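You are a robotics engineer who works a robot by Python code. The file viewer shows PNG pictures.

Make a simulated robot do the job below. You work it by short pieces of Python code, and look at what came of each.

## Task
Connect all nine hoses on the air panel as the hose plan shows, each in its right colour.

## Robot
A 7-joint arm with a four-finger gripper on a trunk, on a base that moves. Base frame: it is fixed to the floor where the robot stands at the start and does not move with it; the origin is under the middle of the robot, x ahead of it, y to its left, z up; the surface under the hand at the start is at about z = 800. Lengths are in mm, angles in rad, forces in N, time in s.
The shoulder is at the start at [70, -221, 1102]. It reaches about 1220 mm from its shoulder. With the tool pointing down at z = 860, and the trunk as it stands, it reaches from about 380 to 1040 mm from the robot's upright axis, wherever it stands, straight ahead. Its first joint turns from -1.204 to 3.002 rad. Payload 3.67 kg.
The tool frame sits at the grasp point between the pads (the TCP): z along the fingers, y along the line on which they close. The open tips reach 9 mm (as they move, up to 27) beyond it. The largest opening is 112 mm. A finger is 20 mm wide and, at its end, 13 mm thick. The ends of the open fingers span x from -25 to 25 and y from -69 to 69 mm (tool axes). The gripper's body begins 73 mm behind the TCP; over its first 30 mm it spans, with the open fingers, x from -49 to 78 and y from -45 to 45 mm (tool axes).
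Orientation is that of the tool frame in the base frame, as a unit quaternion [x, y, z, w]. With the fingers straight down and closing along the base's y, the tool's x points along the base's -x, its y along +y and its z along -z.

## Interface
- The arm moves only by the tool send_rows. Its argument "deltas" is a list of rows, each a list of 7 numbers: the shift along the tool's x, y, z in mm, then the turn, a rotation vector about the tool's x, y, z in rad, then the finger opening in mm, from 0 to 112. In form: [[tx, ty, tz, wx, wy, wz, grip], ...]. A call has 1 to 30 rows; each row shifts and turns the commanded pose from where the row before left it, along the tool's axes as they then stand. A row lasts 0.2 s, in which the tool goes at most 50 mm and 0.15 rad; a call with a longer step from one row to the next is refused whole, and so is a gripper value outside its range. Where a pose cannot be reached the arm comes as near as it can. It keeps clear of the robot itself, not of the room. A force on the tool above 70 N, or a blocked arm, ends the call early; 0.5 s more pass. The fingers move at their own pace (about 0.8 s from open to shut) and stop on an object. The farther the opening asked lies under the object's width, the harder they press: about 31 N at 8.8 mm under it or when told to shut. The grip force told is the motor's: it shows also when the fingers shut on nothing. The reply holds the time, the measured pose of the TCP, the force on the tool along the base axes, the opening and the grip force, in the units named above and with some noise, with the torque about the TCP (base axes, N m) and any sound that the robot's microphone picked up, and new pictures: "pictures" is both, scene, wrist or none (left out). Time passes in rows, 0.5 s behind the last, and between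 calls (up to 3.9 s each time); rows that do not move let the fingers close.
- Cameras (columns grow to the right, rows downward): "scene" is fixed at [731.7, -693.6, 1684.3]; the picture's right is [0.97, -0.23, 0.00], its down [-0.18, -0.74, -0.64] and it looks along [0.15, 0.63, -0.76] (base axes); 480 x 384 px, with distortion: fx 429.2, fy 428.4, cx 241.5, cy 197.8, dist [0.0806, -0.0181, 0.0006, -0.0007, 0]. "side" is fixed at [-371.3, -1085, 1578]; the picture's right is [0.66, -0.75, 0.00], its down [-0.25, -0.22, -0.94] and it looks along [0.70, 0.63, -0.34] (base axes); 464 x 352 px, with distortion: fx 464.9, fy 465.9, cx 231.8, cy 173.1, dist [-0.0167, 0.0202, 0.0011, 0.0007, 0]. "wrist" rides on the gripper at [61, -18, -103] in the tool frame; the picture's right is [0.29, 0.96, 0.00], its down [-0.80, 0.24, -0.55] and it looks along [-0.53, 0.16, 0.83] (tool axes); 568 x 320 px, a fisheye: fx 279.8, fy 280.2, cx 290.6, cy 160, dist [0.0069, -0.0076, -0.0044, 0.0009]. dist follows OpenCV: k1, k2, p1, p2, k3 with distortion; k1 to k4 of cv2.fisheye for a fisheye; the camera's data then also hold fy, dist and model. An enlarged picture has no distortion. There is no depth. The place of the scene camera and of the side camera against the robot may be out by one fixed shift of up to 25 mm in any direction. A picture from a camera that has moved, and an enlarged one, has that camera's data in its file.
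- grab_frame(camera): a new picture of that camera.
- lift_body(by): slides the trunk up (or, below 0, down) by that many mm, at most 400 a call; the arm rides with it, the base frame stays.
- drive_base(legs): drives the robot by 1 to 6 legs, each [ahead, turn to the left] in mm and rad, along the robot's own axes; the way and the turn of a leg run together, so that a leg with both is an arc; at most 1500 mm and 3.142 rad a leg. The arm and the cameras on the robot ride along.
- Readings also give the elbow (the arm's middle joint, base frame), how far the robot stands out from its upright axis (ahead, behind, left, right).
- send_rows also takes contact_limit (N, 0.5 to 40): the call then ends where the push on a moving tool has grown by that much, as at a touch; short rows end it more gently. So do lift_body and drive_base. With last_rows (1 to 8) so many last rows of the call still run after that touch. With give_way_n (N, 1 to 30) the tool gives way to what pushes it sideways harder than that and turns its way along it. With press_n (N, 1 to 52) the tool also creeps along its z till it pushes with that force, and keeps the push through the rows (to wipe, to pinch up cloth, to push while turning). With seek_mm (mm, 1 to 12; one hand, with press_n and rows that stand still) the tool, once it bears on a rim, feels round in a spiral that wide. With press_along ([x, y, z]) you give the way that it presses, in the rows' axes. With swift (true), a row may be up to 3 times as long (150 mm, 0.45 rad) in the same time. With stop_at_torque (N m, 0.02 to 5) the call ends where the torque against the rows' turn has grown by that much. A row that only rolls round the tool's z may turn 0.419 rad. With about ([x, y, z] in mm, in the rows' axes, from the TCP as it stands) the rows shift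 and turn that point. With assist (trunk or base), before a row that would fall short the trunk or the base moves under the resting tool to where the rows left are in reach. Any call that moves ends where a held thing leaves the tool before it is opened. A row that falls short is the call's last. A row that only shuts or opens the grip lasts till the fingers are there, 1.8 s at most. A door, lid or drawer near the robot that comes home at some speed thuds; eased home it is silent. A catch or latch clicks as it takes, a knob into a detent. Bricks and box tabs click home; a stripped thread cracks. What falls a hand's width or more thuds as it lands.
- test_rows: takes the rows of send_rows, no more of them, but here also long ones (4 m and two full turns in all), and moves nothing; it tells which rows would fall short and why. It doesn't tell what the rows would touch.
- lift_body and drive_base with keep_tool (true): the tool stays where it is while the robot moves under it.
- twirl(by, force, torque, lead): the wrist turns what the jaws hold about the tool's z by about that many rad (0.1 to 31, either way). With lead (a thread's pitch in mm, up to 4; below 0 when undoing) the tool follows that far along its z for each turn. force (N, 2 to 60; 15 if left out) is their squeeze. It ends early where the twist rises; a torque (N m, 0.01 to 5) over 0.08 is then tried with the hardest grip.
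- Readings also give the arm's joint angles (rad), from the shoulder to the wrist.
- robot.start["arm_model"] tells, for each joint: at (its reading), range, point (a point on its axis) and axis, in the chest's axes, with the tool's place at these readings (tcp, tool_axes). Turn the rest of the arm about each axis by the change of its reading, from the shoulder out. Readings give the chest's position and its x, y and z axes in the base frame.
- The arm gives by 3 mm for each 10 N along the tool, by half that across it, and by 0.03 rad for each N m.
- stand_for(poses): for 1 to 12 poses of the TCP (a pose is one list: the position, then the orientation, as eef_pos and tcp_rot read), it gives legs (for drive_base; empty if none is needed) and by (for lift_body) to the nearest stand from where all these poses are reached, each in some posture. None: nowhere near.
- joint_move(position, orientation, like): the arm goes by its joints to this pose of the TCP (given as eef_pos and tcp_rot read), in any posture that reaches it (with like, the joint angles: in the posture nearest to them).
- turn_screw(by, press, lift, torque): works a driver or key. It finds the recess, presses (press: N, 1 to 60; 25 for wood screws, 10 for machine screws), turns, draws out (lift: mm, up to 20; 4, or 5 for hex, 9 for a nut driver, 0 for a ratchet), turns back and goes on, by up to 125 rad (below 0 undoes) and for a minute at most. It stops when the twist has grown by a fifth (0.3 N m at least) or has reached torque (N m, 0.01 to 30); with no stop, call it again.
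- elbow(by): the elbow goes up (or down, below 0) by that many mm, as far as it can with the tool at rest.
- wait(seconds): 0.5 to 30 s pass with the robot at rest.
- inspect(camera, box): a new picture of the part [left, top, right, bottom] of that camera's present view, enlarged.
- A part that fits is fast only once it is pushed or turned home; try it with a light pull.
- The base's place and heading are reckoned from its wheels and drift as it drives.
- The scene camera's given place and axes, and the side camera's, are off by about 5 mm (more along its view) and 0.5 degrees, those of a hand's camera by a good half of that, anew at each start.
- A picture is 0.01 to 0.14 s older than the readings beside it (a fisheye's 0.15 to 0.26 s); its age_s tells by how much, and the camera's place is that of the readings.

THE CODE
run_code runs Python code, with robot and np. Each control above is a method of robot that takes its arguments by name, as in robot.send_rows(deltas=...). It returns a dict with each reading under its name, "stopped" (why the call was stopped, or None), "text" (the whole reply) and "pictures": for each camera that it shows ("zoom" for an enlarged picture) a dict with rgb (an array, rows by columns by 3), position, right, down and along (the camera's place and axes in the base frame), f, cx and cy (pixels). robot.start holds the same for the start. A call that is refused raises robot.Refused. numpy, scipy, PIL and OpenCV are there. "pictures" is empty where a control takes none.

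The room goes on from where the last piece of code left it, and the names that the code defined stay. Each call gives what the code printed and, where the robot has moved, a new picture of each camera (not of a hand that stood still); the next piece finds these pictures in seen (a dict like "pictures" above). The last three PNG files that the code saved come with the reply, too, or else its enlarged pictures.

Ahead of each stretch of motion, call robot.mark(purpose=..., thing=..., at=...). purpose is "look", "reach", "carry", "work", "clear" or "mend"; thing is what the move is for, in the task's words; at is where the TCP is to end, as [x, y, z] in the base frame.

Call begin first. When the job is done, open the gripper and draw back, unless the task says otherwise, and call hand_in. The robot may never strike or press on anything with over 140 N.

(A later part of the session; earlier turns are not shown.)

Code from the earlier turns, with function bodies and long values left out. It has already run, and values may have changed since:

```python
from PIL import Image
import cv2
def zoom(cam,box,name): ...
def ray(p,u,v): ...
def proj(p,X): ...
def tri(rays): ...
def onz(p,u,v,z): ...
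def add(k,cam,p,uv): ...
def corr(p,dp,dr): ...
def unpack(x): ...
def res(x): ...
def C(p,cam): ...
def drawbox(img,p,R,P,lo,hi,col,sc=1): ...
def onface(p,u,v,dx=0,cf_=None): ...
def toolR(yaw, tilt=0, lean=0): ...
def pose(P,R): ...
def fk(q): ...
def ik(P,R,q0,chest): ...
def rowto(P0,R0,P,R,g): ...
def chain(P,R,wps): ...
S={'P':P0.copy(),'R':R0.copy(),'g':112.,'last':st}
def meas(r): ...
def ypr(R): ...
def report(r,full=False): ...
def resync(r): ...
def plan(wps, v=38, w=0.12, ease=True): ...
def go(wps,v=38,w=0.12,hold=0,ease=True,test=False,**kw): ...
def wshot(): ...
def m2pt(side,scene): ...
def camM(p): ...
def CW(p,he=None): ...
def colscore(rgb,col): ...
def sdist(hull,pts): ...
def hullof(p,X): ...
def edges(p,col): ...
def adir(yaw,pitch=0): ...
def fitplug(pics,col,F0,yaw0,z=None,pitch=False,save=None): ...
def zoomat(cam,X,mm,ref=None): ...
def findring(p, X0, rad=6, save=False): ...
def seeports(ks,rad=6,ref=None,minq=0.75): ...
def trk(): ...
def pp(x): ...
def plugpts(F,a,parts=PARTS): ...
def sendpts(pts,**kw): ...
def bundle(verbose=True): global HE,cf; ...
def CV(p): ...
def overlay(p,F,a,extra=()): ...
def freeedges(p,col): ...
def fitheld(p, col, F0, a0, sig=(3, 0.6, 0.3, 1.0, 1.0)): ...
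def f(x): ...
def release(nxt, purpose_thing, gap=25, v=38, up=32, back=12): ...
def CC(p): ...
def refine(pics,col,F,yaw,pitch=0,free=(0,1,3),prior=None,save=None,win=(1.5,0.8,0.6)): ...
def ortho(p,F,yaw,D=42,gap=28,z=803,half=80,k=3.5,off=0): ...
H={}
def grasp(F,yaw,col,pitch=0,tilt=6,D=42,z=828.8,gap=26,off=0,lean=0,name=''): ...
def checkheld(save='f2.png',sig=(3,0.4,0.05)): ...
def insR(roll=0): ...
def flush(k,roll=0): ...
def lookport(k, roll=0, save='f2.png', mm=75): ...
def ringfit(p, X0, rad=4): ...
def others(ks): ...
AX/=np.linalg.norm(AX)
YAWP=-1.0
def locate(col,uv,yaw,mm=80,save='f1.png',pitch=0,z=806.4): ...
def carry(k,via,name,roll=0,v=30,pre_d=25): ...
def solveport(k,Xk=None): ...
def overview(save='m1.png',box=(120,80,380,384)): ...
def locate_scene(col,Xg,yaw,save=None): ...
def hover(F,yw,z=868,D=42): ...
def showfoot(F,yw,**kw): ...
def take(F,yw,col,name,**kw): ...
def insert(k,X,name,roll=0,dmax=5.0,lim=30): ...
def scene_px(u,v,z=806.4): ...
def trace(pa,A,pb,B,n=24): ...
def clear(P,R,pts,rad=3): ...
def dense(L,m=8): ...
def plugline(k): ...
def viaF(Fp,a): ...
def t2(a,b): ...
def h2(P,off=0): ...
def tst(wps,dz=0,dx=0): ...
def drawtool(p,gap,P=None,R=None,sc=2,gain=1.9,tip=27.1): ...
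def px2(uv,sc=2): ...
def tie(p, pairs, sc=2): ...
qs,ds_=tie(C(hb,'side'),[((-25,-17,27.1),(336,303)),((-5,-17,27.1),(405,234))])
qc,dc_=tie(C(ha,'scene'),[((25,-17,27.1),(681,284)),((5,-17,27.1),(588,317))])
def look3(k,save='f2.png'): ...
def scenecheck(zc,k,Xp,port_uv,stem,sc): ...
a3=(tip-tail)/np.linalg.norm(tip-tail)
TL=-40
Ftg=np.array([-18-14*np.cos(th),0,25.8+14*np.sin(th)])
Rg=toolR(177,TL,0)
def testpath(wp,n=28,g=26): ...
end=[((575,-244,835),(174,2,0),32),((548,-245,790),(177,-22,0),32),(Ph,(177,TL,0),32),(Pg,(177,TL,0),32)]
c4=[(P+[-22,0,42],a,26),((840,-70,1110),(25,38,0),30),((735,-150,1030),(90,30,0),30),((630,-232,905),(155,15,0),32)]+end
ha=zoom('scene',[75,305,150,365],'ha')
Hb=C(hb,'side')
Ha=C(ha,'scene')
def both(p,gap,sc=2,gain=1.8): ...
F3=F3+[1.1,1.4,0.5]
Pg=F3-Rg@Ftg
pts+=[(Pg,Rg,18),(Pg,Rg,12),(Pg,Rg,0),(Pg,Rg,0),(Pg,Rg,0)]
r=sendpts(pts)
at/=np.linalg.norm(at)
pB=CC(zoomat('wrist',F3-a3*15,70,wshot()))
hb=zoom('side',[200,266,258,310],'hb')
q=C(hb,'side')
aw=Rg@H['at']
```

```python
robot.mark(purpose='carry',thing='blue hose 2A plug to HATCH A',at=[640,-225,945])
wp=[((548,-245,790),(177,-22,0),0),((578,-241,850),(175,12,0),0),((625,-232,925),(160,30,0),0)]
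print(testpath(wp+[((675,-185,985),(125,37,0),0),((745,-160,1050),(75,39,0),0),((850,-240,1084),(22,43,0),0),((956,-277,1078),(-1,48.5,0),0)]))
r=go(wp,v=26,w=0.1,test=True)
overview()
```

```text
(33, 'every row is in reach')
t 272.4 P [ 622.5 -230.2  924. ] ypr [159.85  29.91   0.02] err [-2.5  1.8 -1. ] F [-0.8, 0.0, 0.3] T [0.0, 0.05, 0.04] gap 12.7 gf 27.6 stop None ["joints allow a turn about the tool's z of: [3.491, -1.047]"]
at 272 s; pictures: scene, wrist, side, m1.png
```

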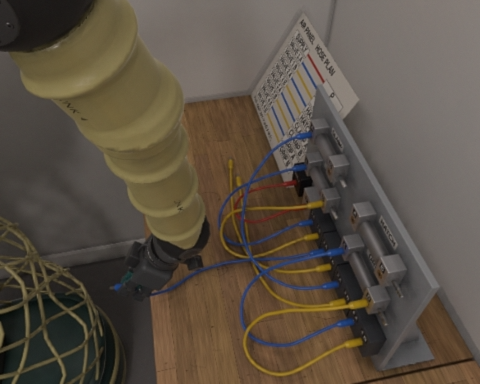

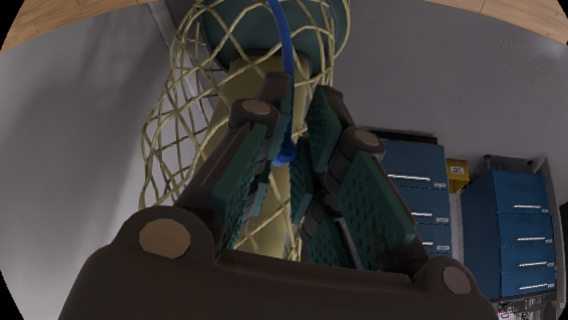

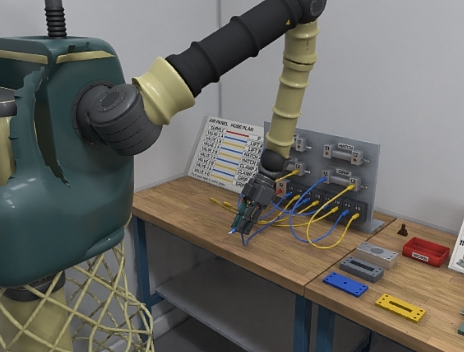

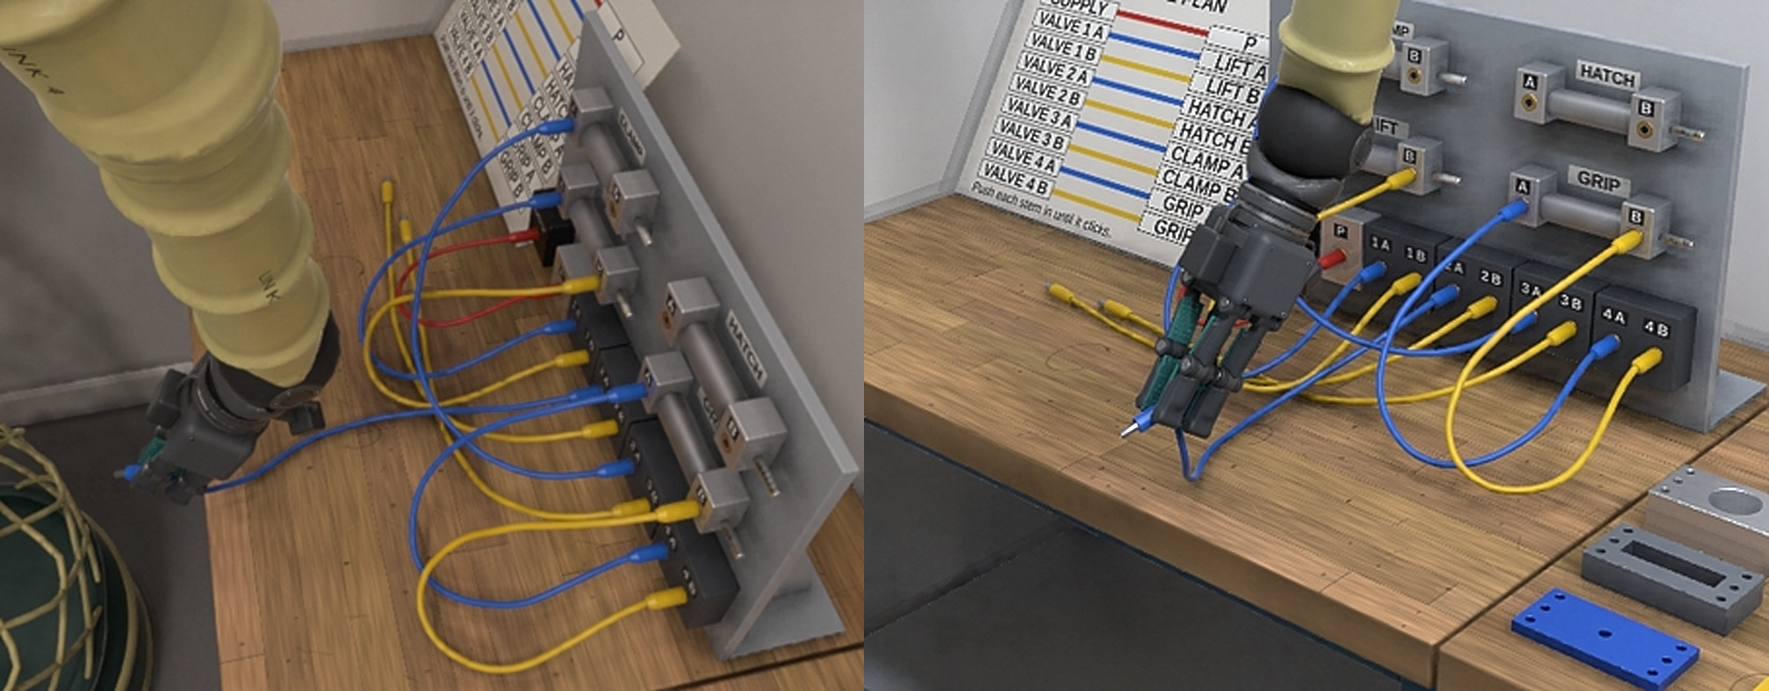

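```python
print(flush('HA',0))
r=carry('HA',[((675,-190,985),(125,37,0)),((745,-175,1050),(75,40,0)),((850,-245,1086),(22,44,0))],'blue hose 2A plug to HATCH A',v=32)
q,zc,zd=look3('HA')
X=solveport('HA');print(X)
```

```text
[ 975.48 -278.63 1074.69]
t 278.5 P [ 950.3 -278.1 1075. ] ypr [-0.92 48.52 -0.09] err [-0.19  0.11  0.31] F [-0.5, 0.5, 0.3] T [0.0, 0.05, 0.0] gap 12.7 gf 28.4 stop None ["joints allow a turn about the tool's z of: [5.236, -3.665]"]
port HA [1020.74 -278.42 1069.49] vs map+OFF [ 0.02  1.   -1.2 ] 0.21
ports [('CB', np.float32(0.79)), ('HB', np.float32(0.79))] offset [ 1.17 -1.9   0.27] cost 2.8
[1022.19 -279.52 1069.76]
at 278 s; pictures: scene, wrist, side
```

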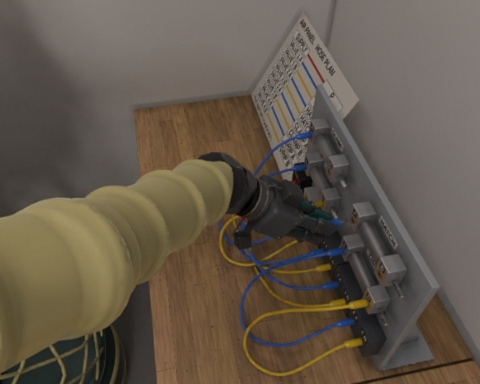

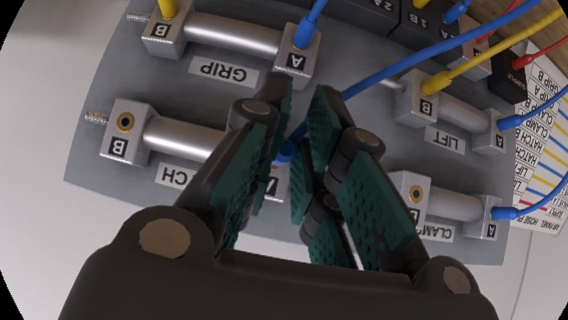

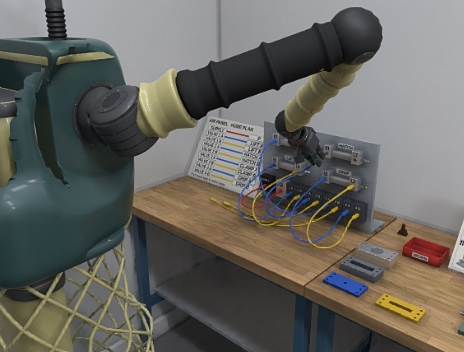

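View /workdir/runs/start0/f2.png

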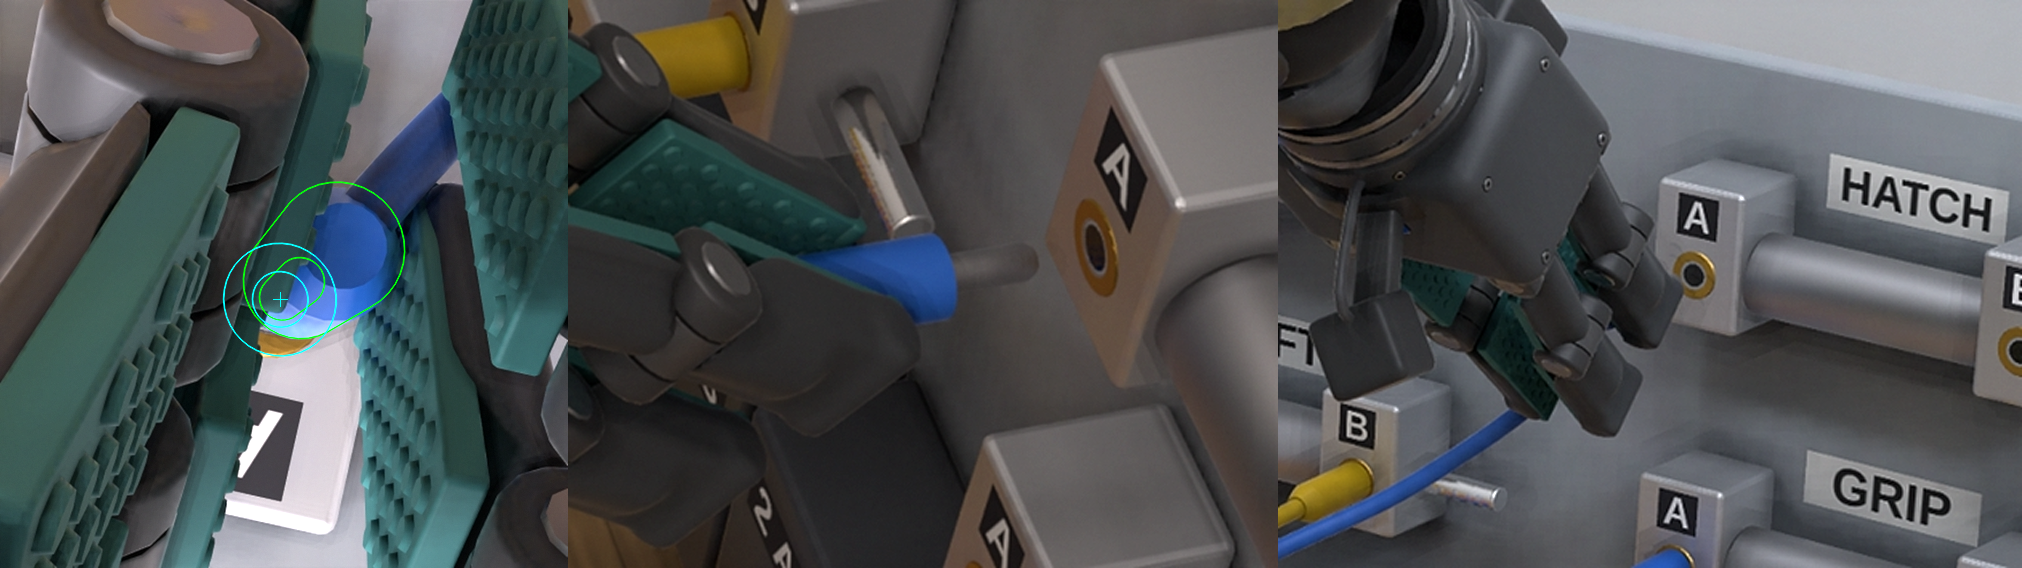

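```python
print(zc['rgb'].shape)
Fw=S['P']+S['R']@H['Ft']
zc=zoomat('scene',Fw+AX*8,50);print(zc['rgb'].shape)
Image.fromarray(np.clip(cv2.resize(zc['rgb'],None,fx=3,fy=3,interpolation=cv2.INTER_CUBIC)*1.9,0,255).astype(np.uint8)).save('g1.png')
```

```text
(384, 480, 3)
(384, 480, 3)
at 278 s; pictures: g1.png
```

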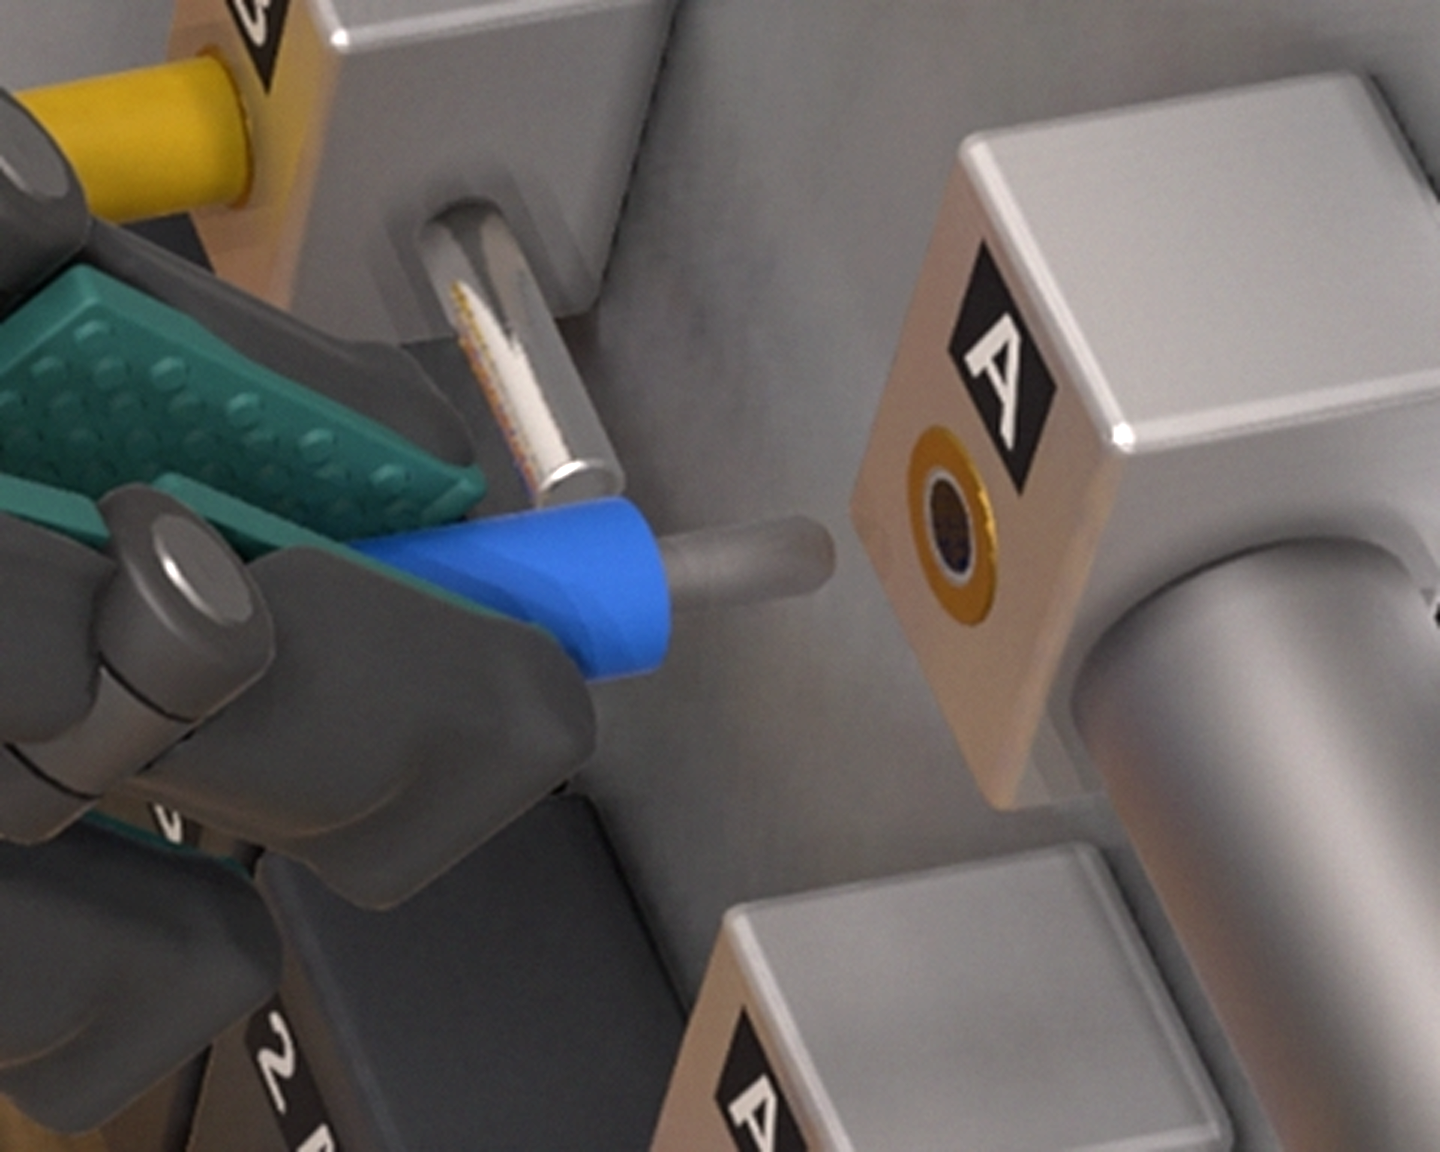

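```python
Xp=np.array([1021.3,-279.2,1069.8])
q2=scenecheck(zc,'HA',Xp,(951,526),[(675,575),(815,553)],3)
p=wshot();Fw=S['P']+S['R']@H['Ft'];qw=CC(zoomat('wrist',Fw-AX*5,60,p))
F2,y2,p2=refine([q2],'b',Fw,YAWP,0,free=(0,2,4),prior=(3,3,2),save='g2.png')
print(Fw,F2,y2,p2)
F3,y3,p3=refine([q2,qw],'b',F2,YAWP,p2,free=(0,1,2,4),prior=(3,1,3,2),save='g3.png')
```

```text
shift [-0.17 -1.71 -1.23]
pts [[ 999.86 -279.   1070.1 ]
 [1010.86 -279.   1069.43]] planned F [ 995.72 -279.   1070.69]
refined [ 996.77 -279.   1070.05   -1.     -0.84] res 0.055 [71]
[ 995.72 -279.   1070.69] [ 996.77 -279.   1070.05] -1.0 -0.8449656491777262
refined [ 996.3  -279.6  1070.86   -1.     -2.05] res 0.097 [71, 67]
at 278 s; pictures: g2.png, g3.png
```

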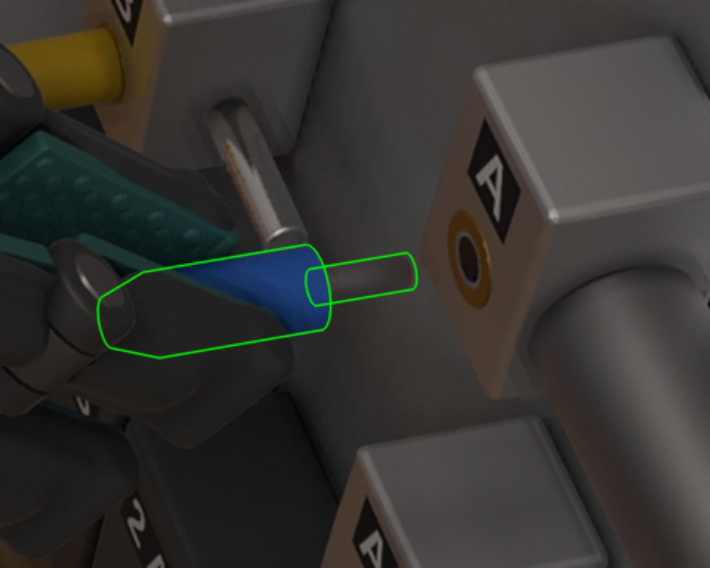

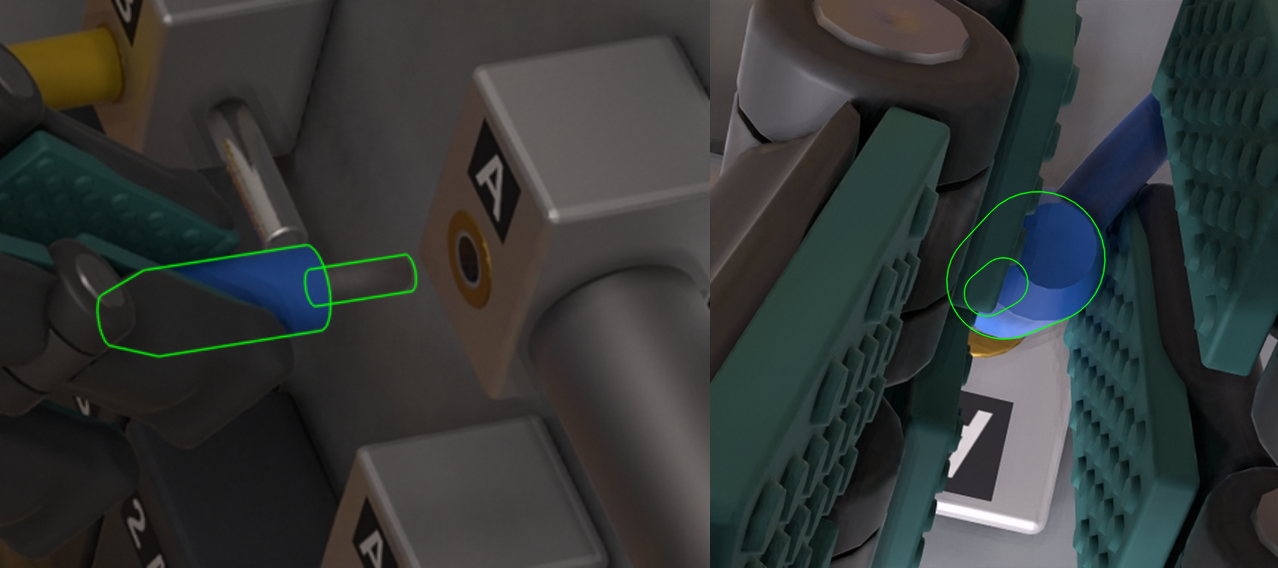

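```python
Fm=np.array([996.5,-279.25,1070.35]);H['Ft']=S['R'].T@(Fm-S['P']);H['at']=S['R'].T@adir(YAWP,-1.4);H['rel']=H['rel']+1.4;print(H)
r=insert('HA',Xp,'blue hose 2A plug into HATCH A')
overview()
```

```text
{'Ft': array([-27.26,  -0.24,  37.33]), 'at': array([-0.64,  0.  ,  0.76]), 'col': 'b', 'rel': np.float64(49.87919190195887), 'Pf': array([ 981.04,  -48.23, 1077.94])}
t 281.8 P [ 973.2 -278.2 1073. ] ypr [-1.44 50.05  0.17] err [ 1.3  -0.1  -0.01] F [9.1, 0.8, 0.0] T [0.04, -0.01, 0.11] gap 12.7 gf 28.5 stop None ['mean force: [7.84, 1.43, -0.46]', "joints allow a turn about the tool's z of: [5.236, -3.665]", 'heard: snap']
at 282 s; pictures: scene, wrist, side, f2.png, m1.png
```

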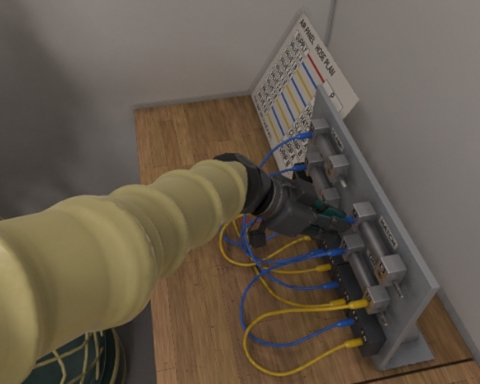

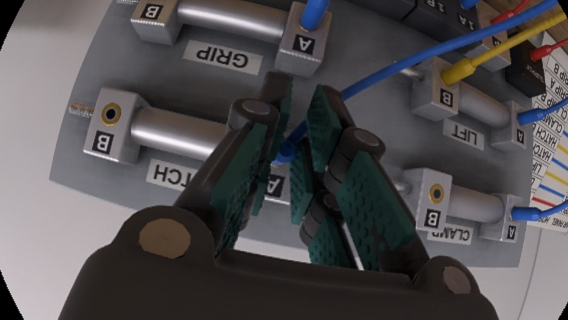

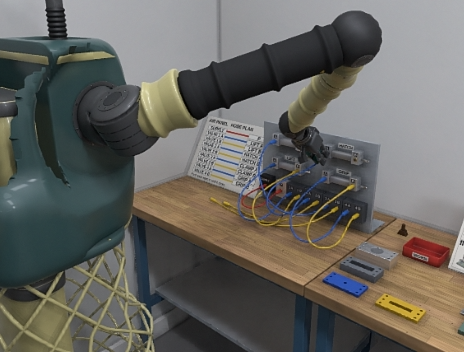

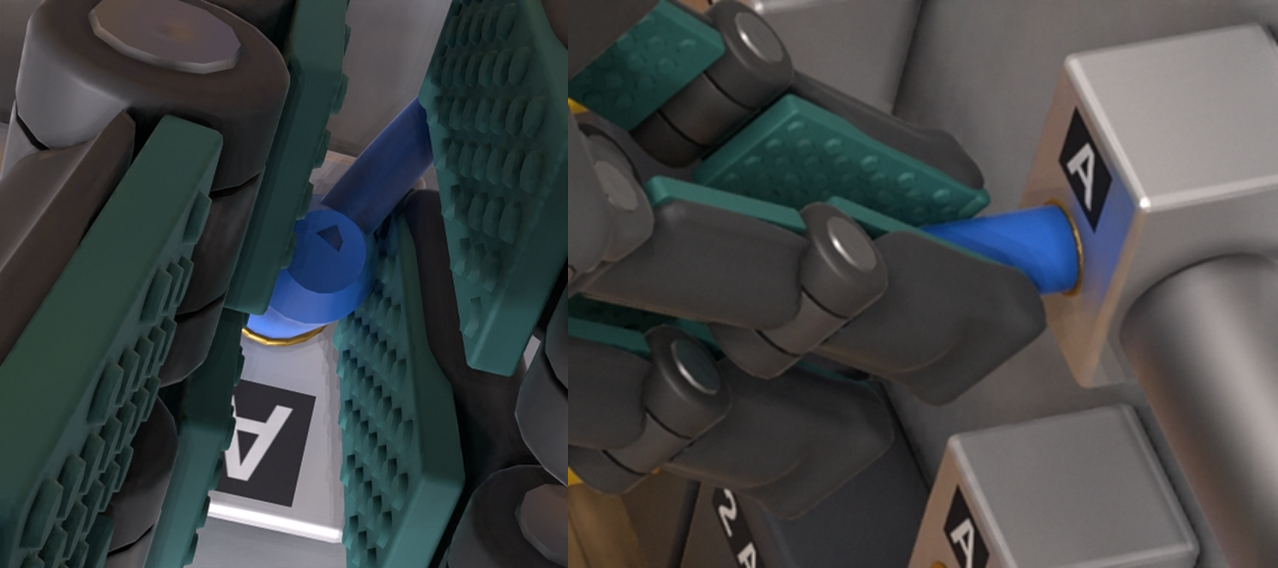

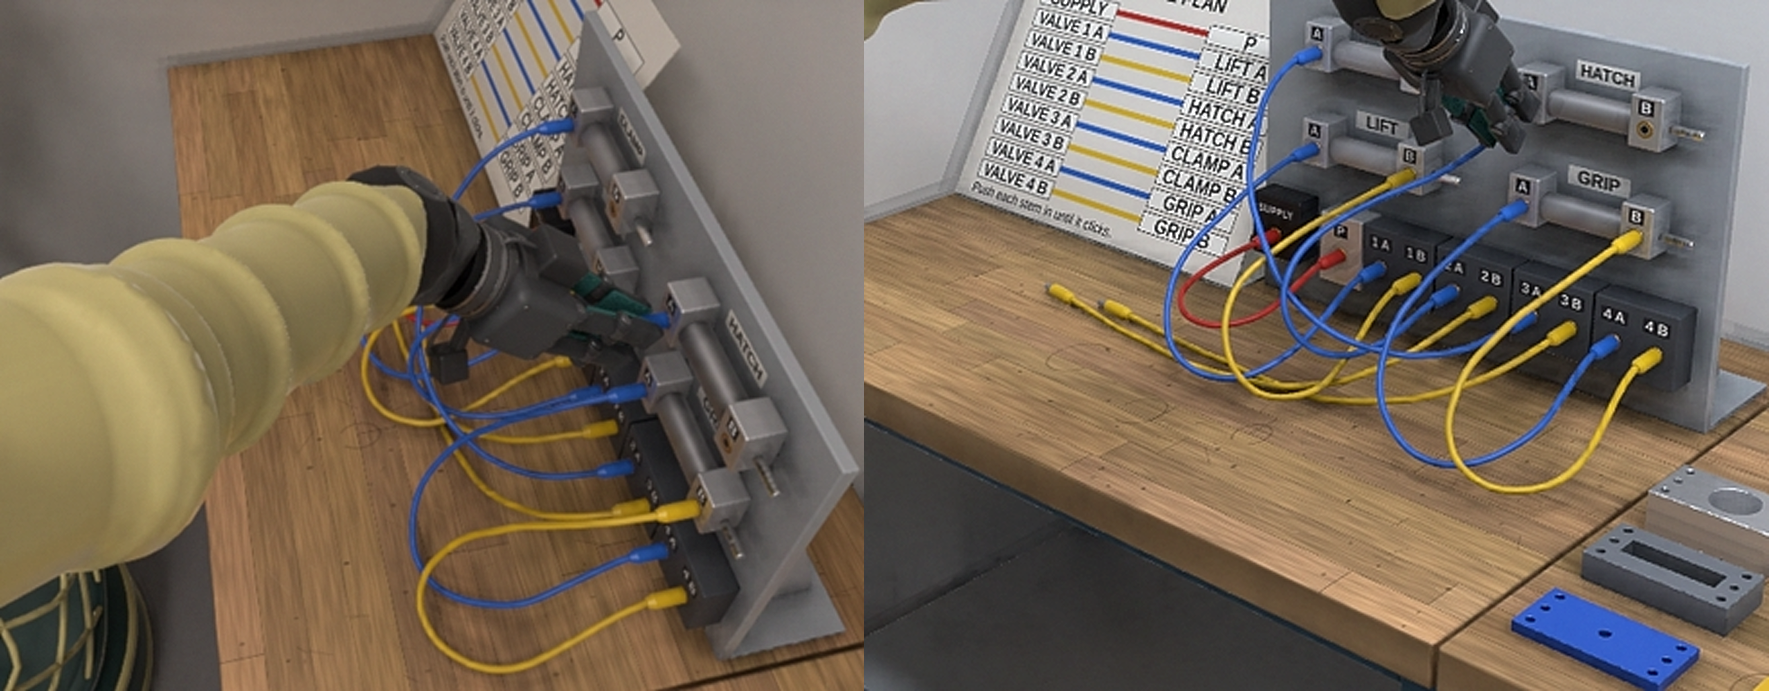

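```python
print([scene_px(*uv) for uv in[(253,95),(270,140),(285,180),(230,163),(238,181)]])
F=np.array([895,181,806.4]);yw=82
wp=[((880,-215,1135),(15,44,0),26),((815,-40,1105),(48,33,0),24),((850,100,985),(76,16,0),24),(hover(F,yw,900),(yw,8,0),24),(hover(F,yw,870),(yw,6,0),24)]
print(testpath(wp))
```

```text
[array([1033.25,  459.68,  806.4 ]), array([1028.91,  235.42,  806.4 ]), array([1025.22,   69.84,  806.4 ]), array([892.65, 168.47, 806.4 ]), array([899.28,  95.72, 806.4 ])]
(18, 'every row is in reach')
at 282 s; pictures: scene, wrist, side
```

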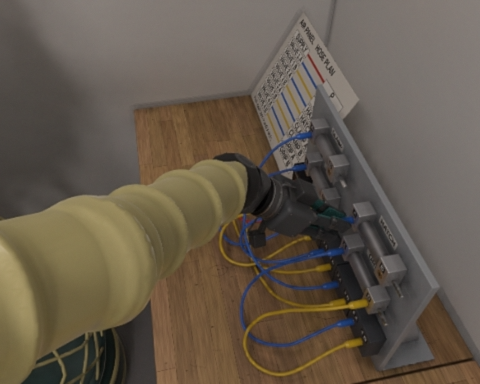

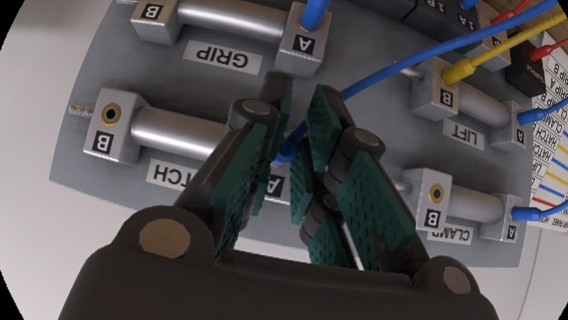

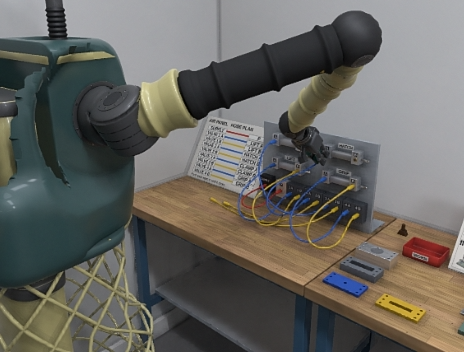

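```python
r=release(wp,'blue hose 2A at HATCH A, on to yellow hose 2B',gap=26,up=42,back=22)
F,yw=locate('y',F,yw);showfoot(F,yw,gap=24)
overview('g1.png')
```

```text
t 288.8 P [888.5 140.  871.1] ypr [81.97  5.92  0.17] err [-0.65  0.59  1.1 ] F [-0.1, 0.1, -0.3] T [-0.02, 0.02, 0.01] gap 23.4 gf 0.1 stop None ["joints allow a turn about the tool's z of: [4.014, -2.793]"]
refined [899.64 172.84 807.4   77.26   0.  ] res 0.199 [103]
at 289 s; pictures: scene, wrist, side, f1.png, m1.png, g1.png
```

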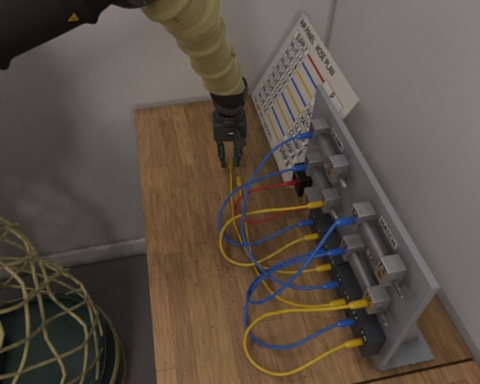

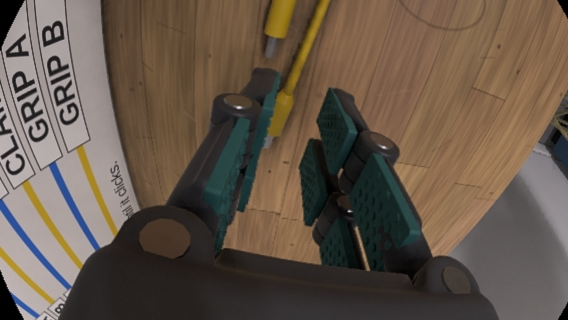

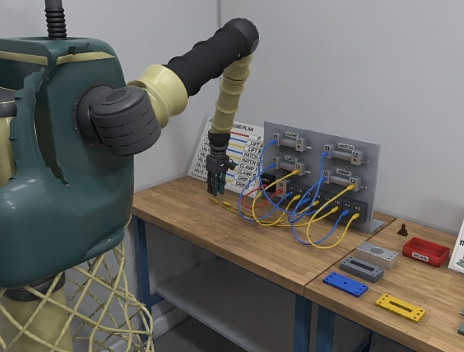

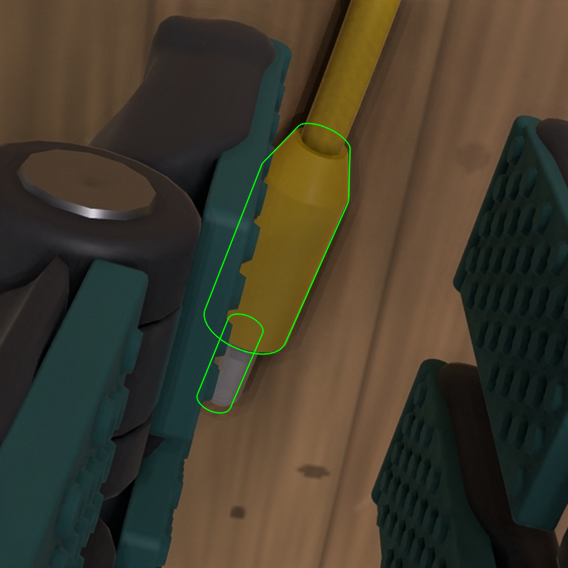

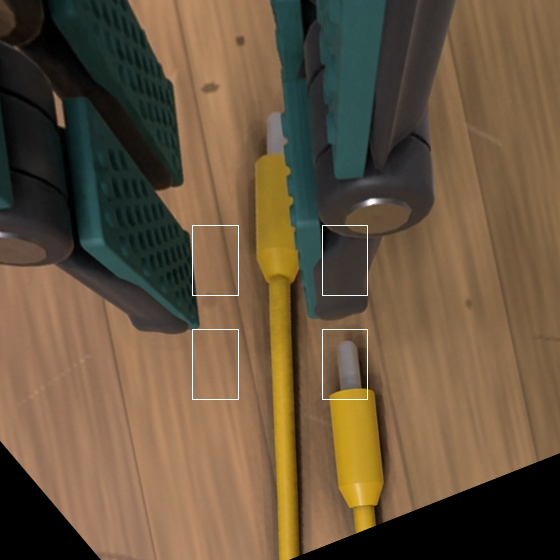

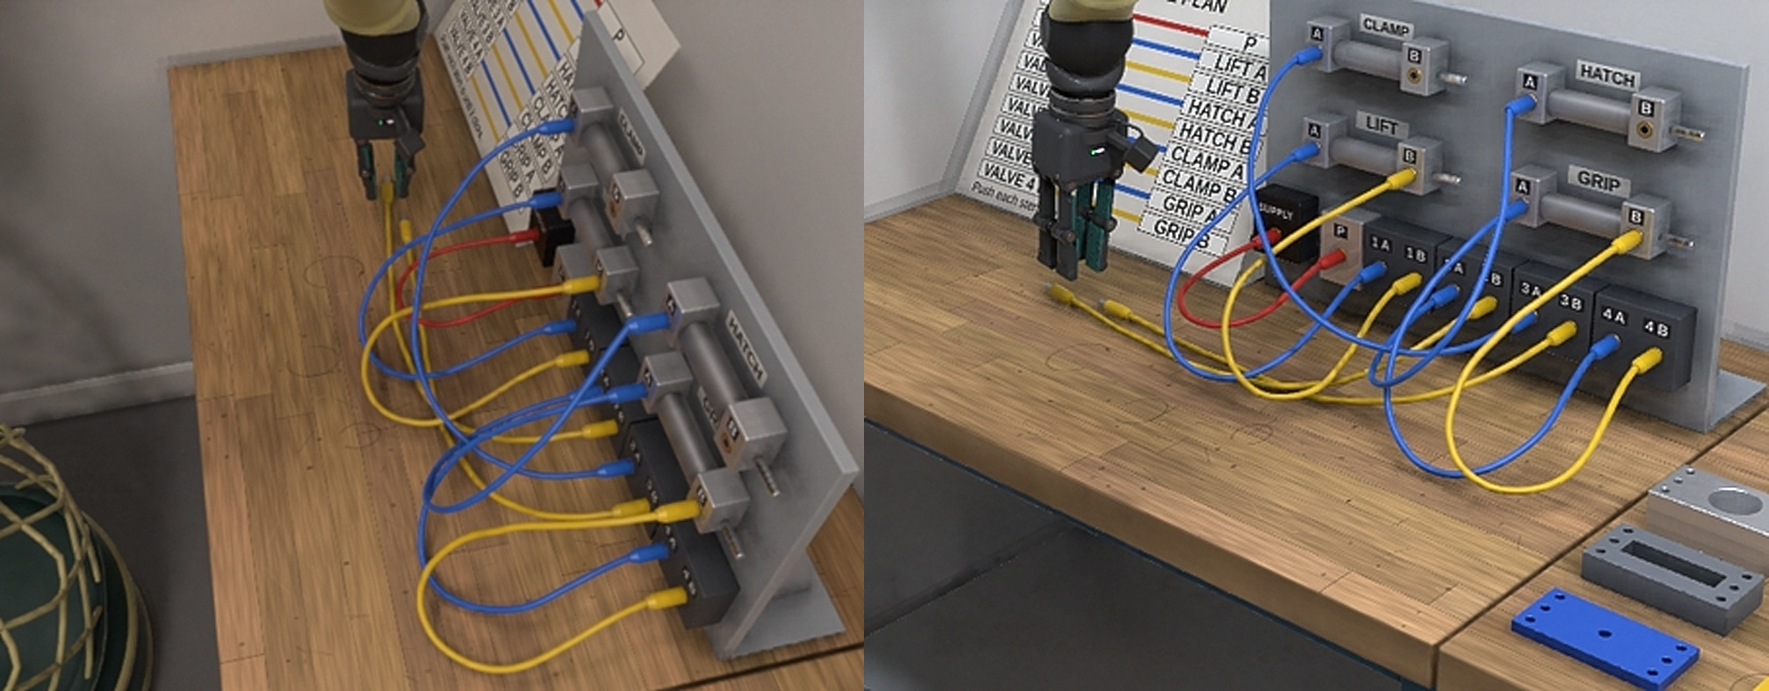

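```python
F2B,yw2B=F.copy(),yw
a=adir(yw);l=np.array([-a[1],a[0],0])
Fg=F-a*62-l*20;Fg[2]=806.4
F3B,yw3B=locate('y',Fg,80,save='g2.png')
print('3B rel: along',(F3B-F)@a,'right',-(F3B-F)@l,'tip along',(F3B+adir(yw3B)*15-F)@a,'right',-(F3B+adir(yw3B)*15-F)@l)
p=wshot();q=CC(zoomat('wrist',F-a*45,120,p))
im=ortho(q,F,yw,D=38,gap=17,z=804,half=50,k=8)
Image.fromarray(im).save('g3.png')
```

```text
refined [905.77 106.47 807.4   82.97   0.  ] res 0.062 [178]
3B rel: along -63.37861411637641 right 20.606949904921027 tip along -48.45303404776139 right 19.11461629095863
at 289 s; pictures: g2.png, g3.png
```

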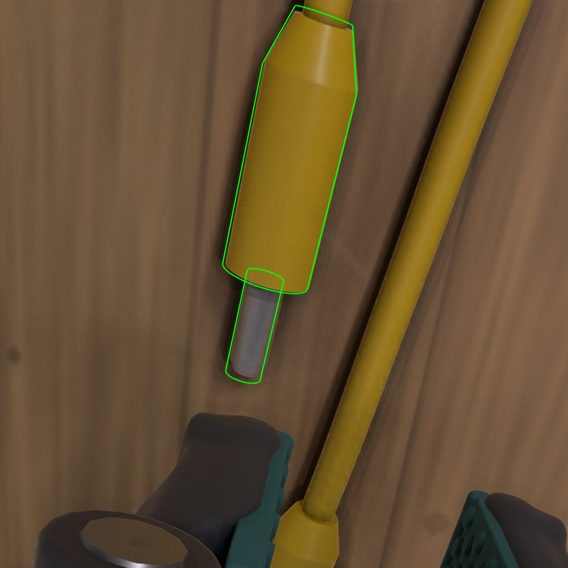

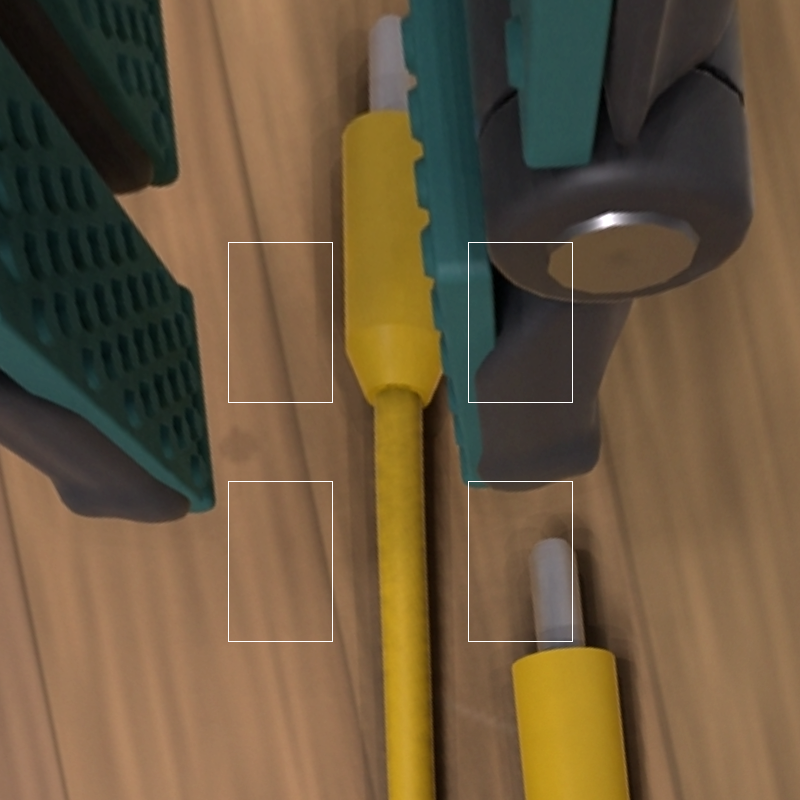

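```python
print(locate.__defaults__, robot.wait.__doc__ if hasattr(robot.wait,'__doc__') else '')
F,yw=locate('y',F2B,yw2B,z=805.6,save='g2.png')
F3B,yw3B=locate('y',F3B,yw3B,z=805.6,save=None)
a=adir(yw);l=np.array([-a[1],a[0],0])
print('3B rel: along',(F3B-F)@a,'right',-(F3B-F)@l,'tip along',(F3B+adir(yw3B)*15-F)@a,'right',-(F3B+adir(yw3B)*15-F)@l)
z=robot.inspect(camera='scene',box=[205,205,345,317])['pictures']['zoom'];z2=robot.inspect(camera='side',box=[235,185,335,250])['pictures']['zoom']
Image.fromarray(np.clip(np.hstack([cv2.resize(z['rgb'],(1000,800),interpolation=cv2.INTER_CUBIC),cv2.resize(z2['rgb'],(int(z2['rgb'].shape[1]*800/z2['rgb'].shape[0]),800),interpolation=cv2.INTER_CUBIC)])*1.5,0,255).astype(np.uint8)).save('g3.png')
via=[((885,122,858),(80,6,0)),((785,70,868),(95,6,0)),((708,-70,882),(85,6,0)),((703,-200,928),(50,6,0)),((762,-312,1022),(18,6,0)),((862,-376,1092),(3,6,0))]
print(testpath([(hover(F,yw,829),(yw,6,0),20)]+[(P,a_,0) for P,a_ in via]+[((978,-389,1098),(-1,6,0),0)]))
```

```text
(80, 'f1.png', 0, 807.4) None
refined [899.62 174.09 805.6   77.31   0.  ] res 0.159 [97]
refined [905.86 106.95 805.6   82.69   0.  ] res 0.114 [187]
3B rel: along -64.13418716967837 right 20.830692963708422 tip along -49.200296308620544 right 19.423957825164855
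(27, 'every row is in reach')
at 289 s; pictures: scene, wrist, side, g2.png
```

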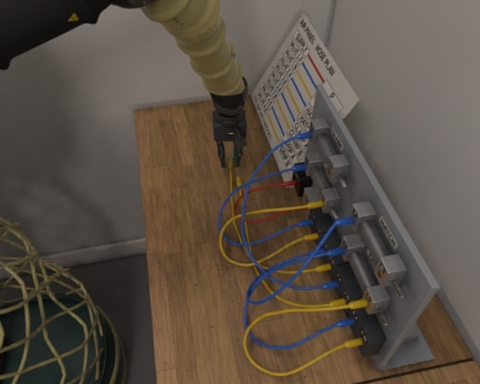

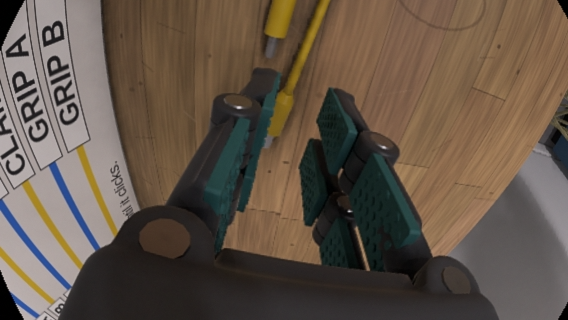

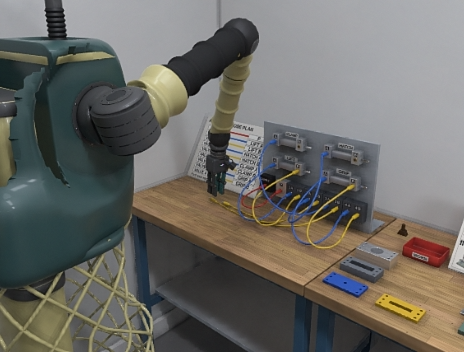

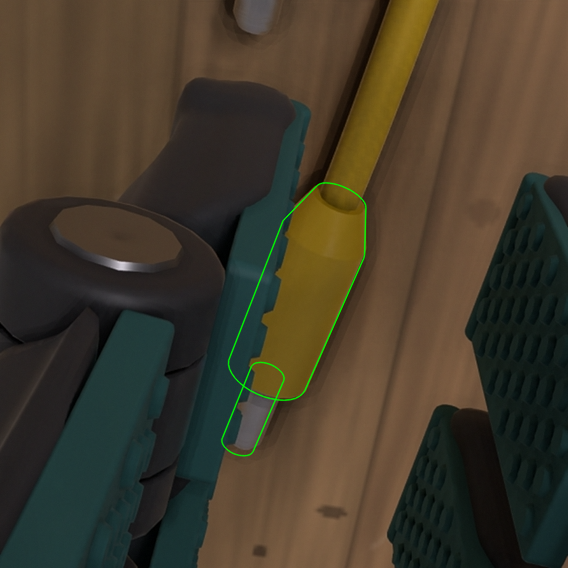

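View /workdir/runs/start0/g3.png

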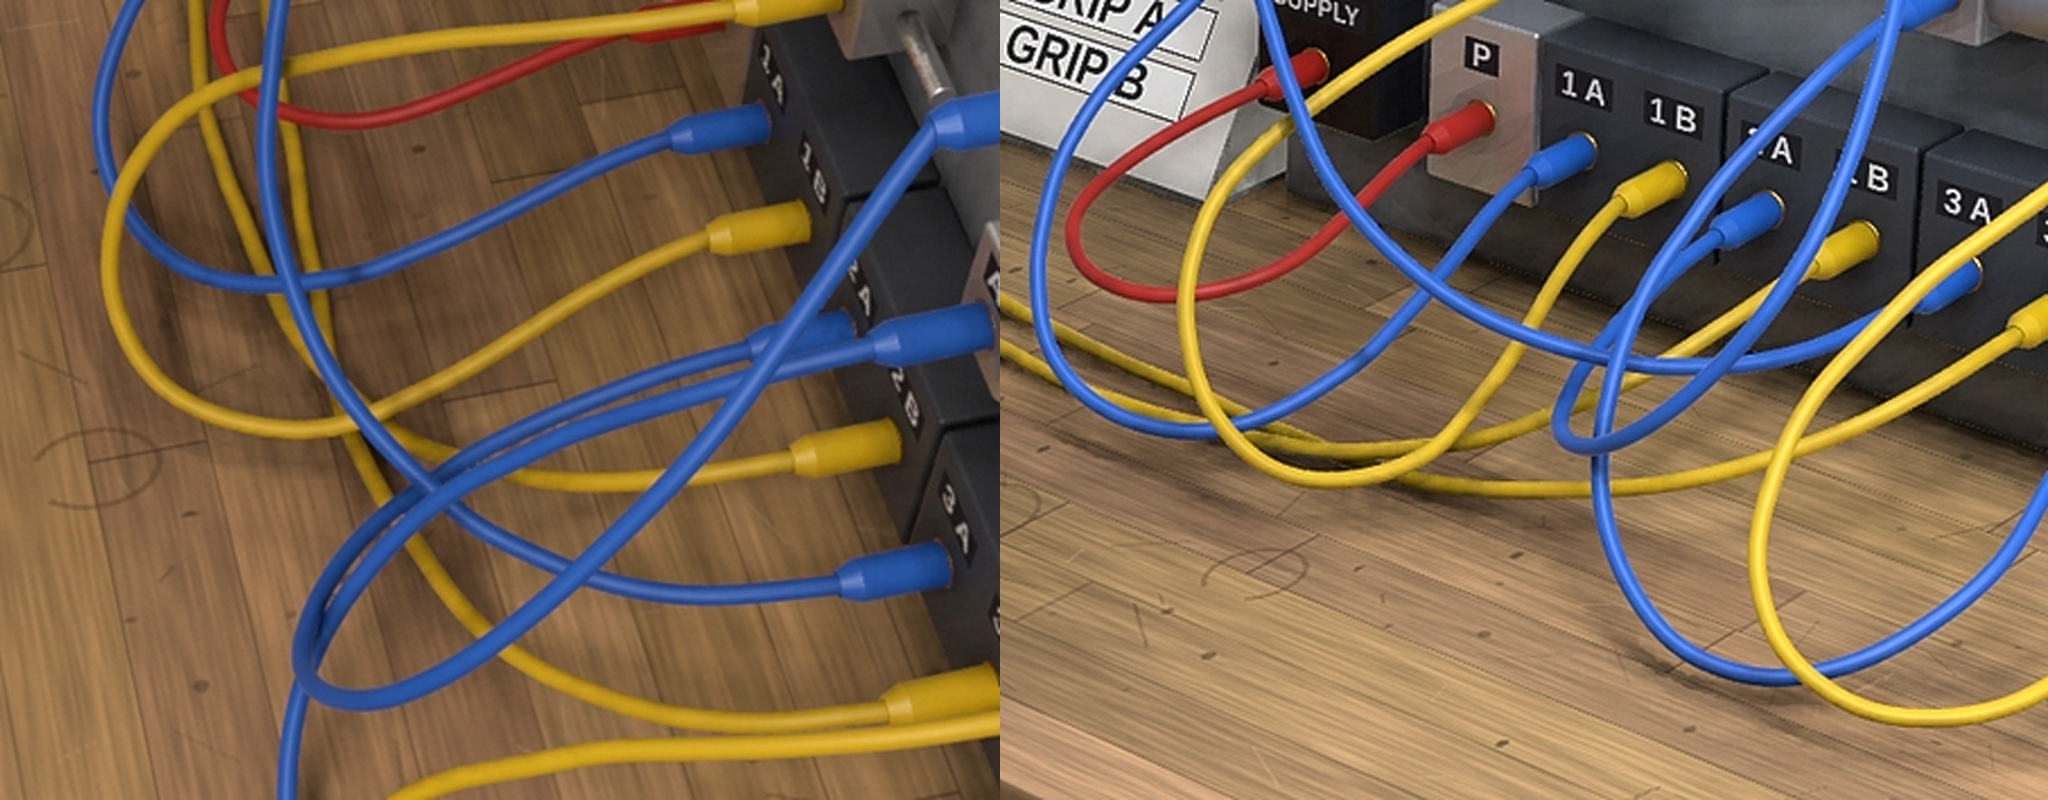

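```python
z=robot.inspect(camera='scene',box=[232,242,272,274])['pictures']['zoom'];z2=robot.inspect(camera='side',box=[244,208,278,234])['pictures']['zoom']
Image.fromarray(np.clip(np.hstack([cv2.resize(z['rgb'],(900,720),interpolation=cv2.INTER_CUBIC),cv2.resize(z2['rgb'],(int(z2['rgb'].shape[1]*720/z2['rgb'].shape[0]),720),interpolation=cv2.INTER_CUBIC)])*1.7,0,255).astype(np.uint8)).save('g4.png')
```

```text
at 289 s; pictures: g4.png
```

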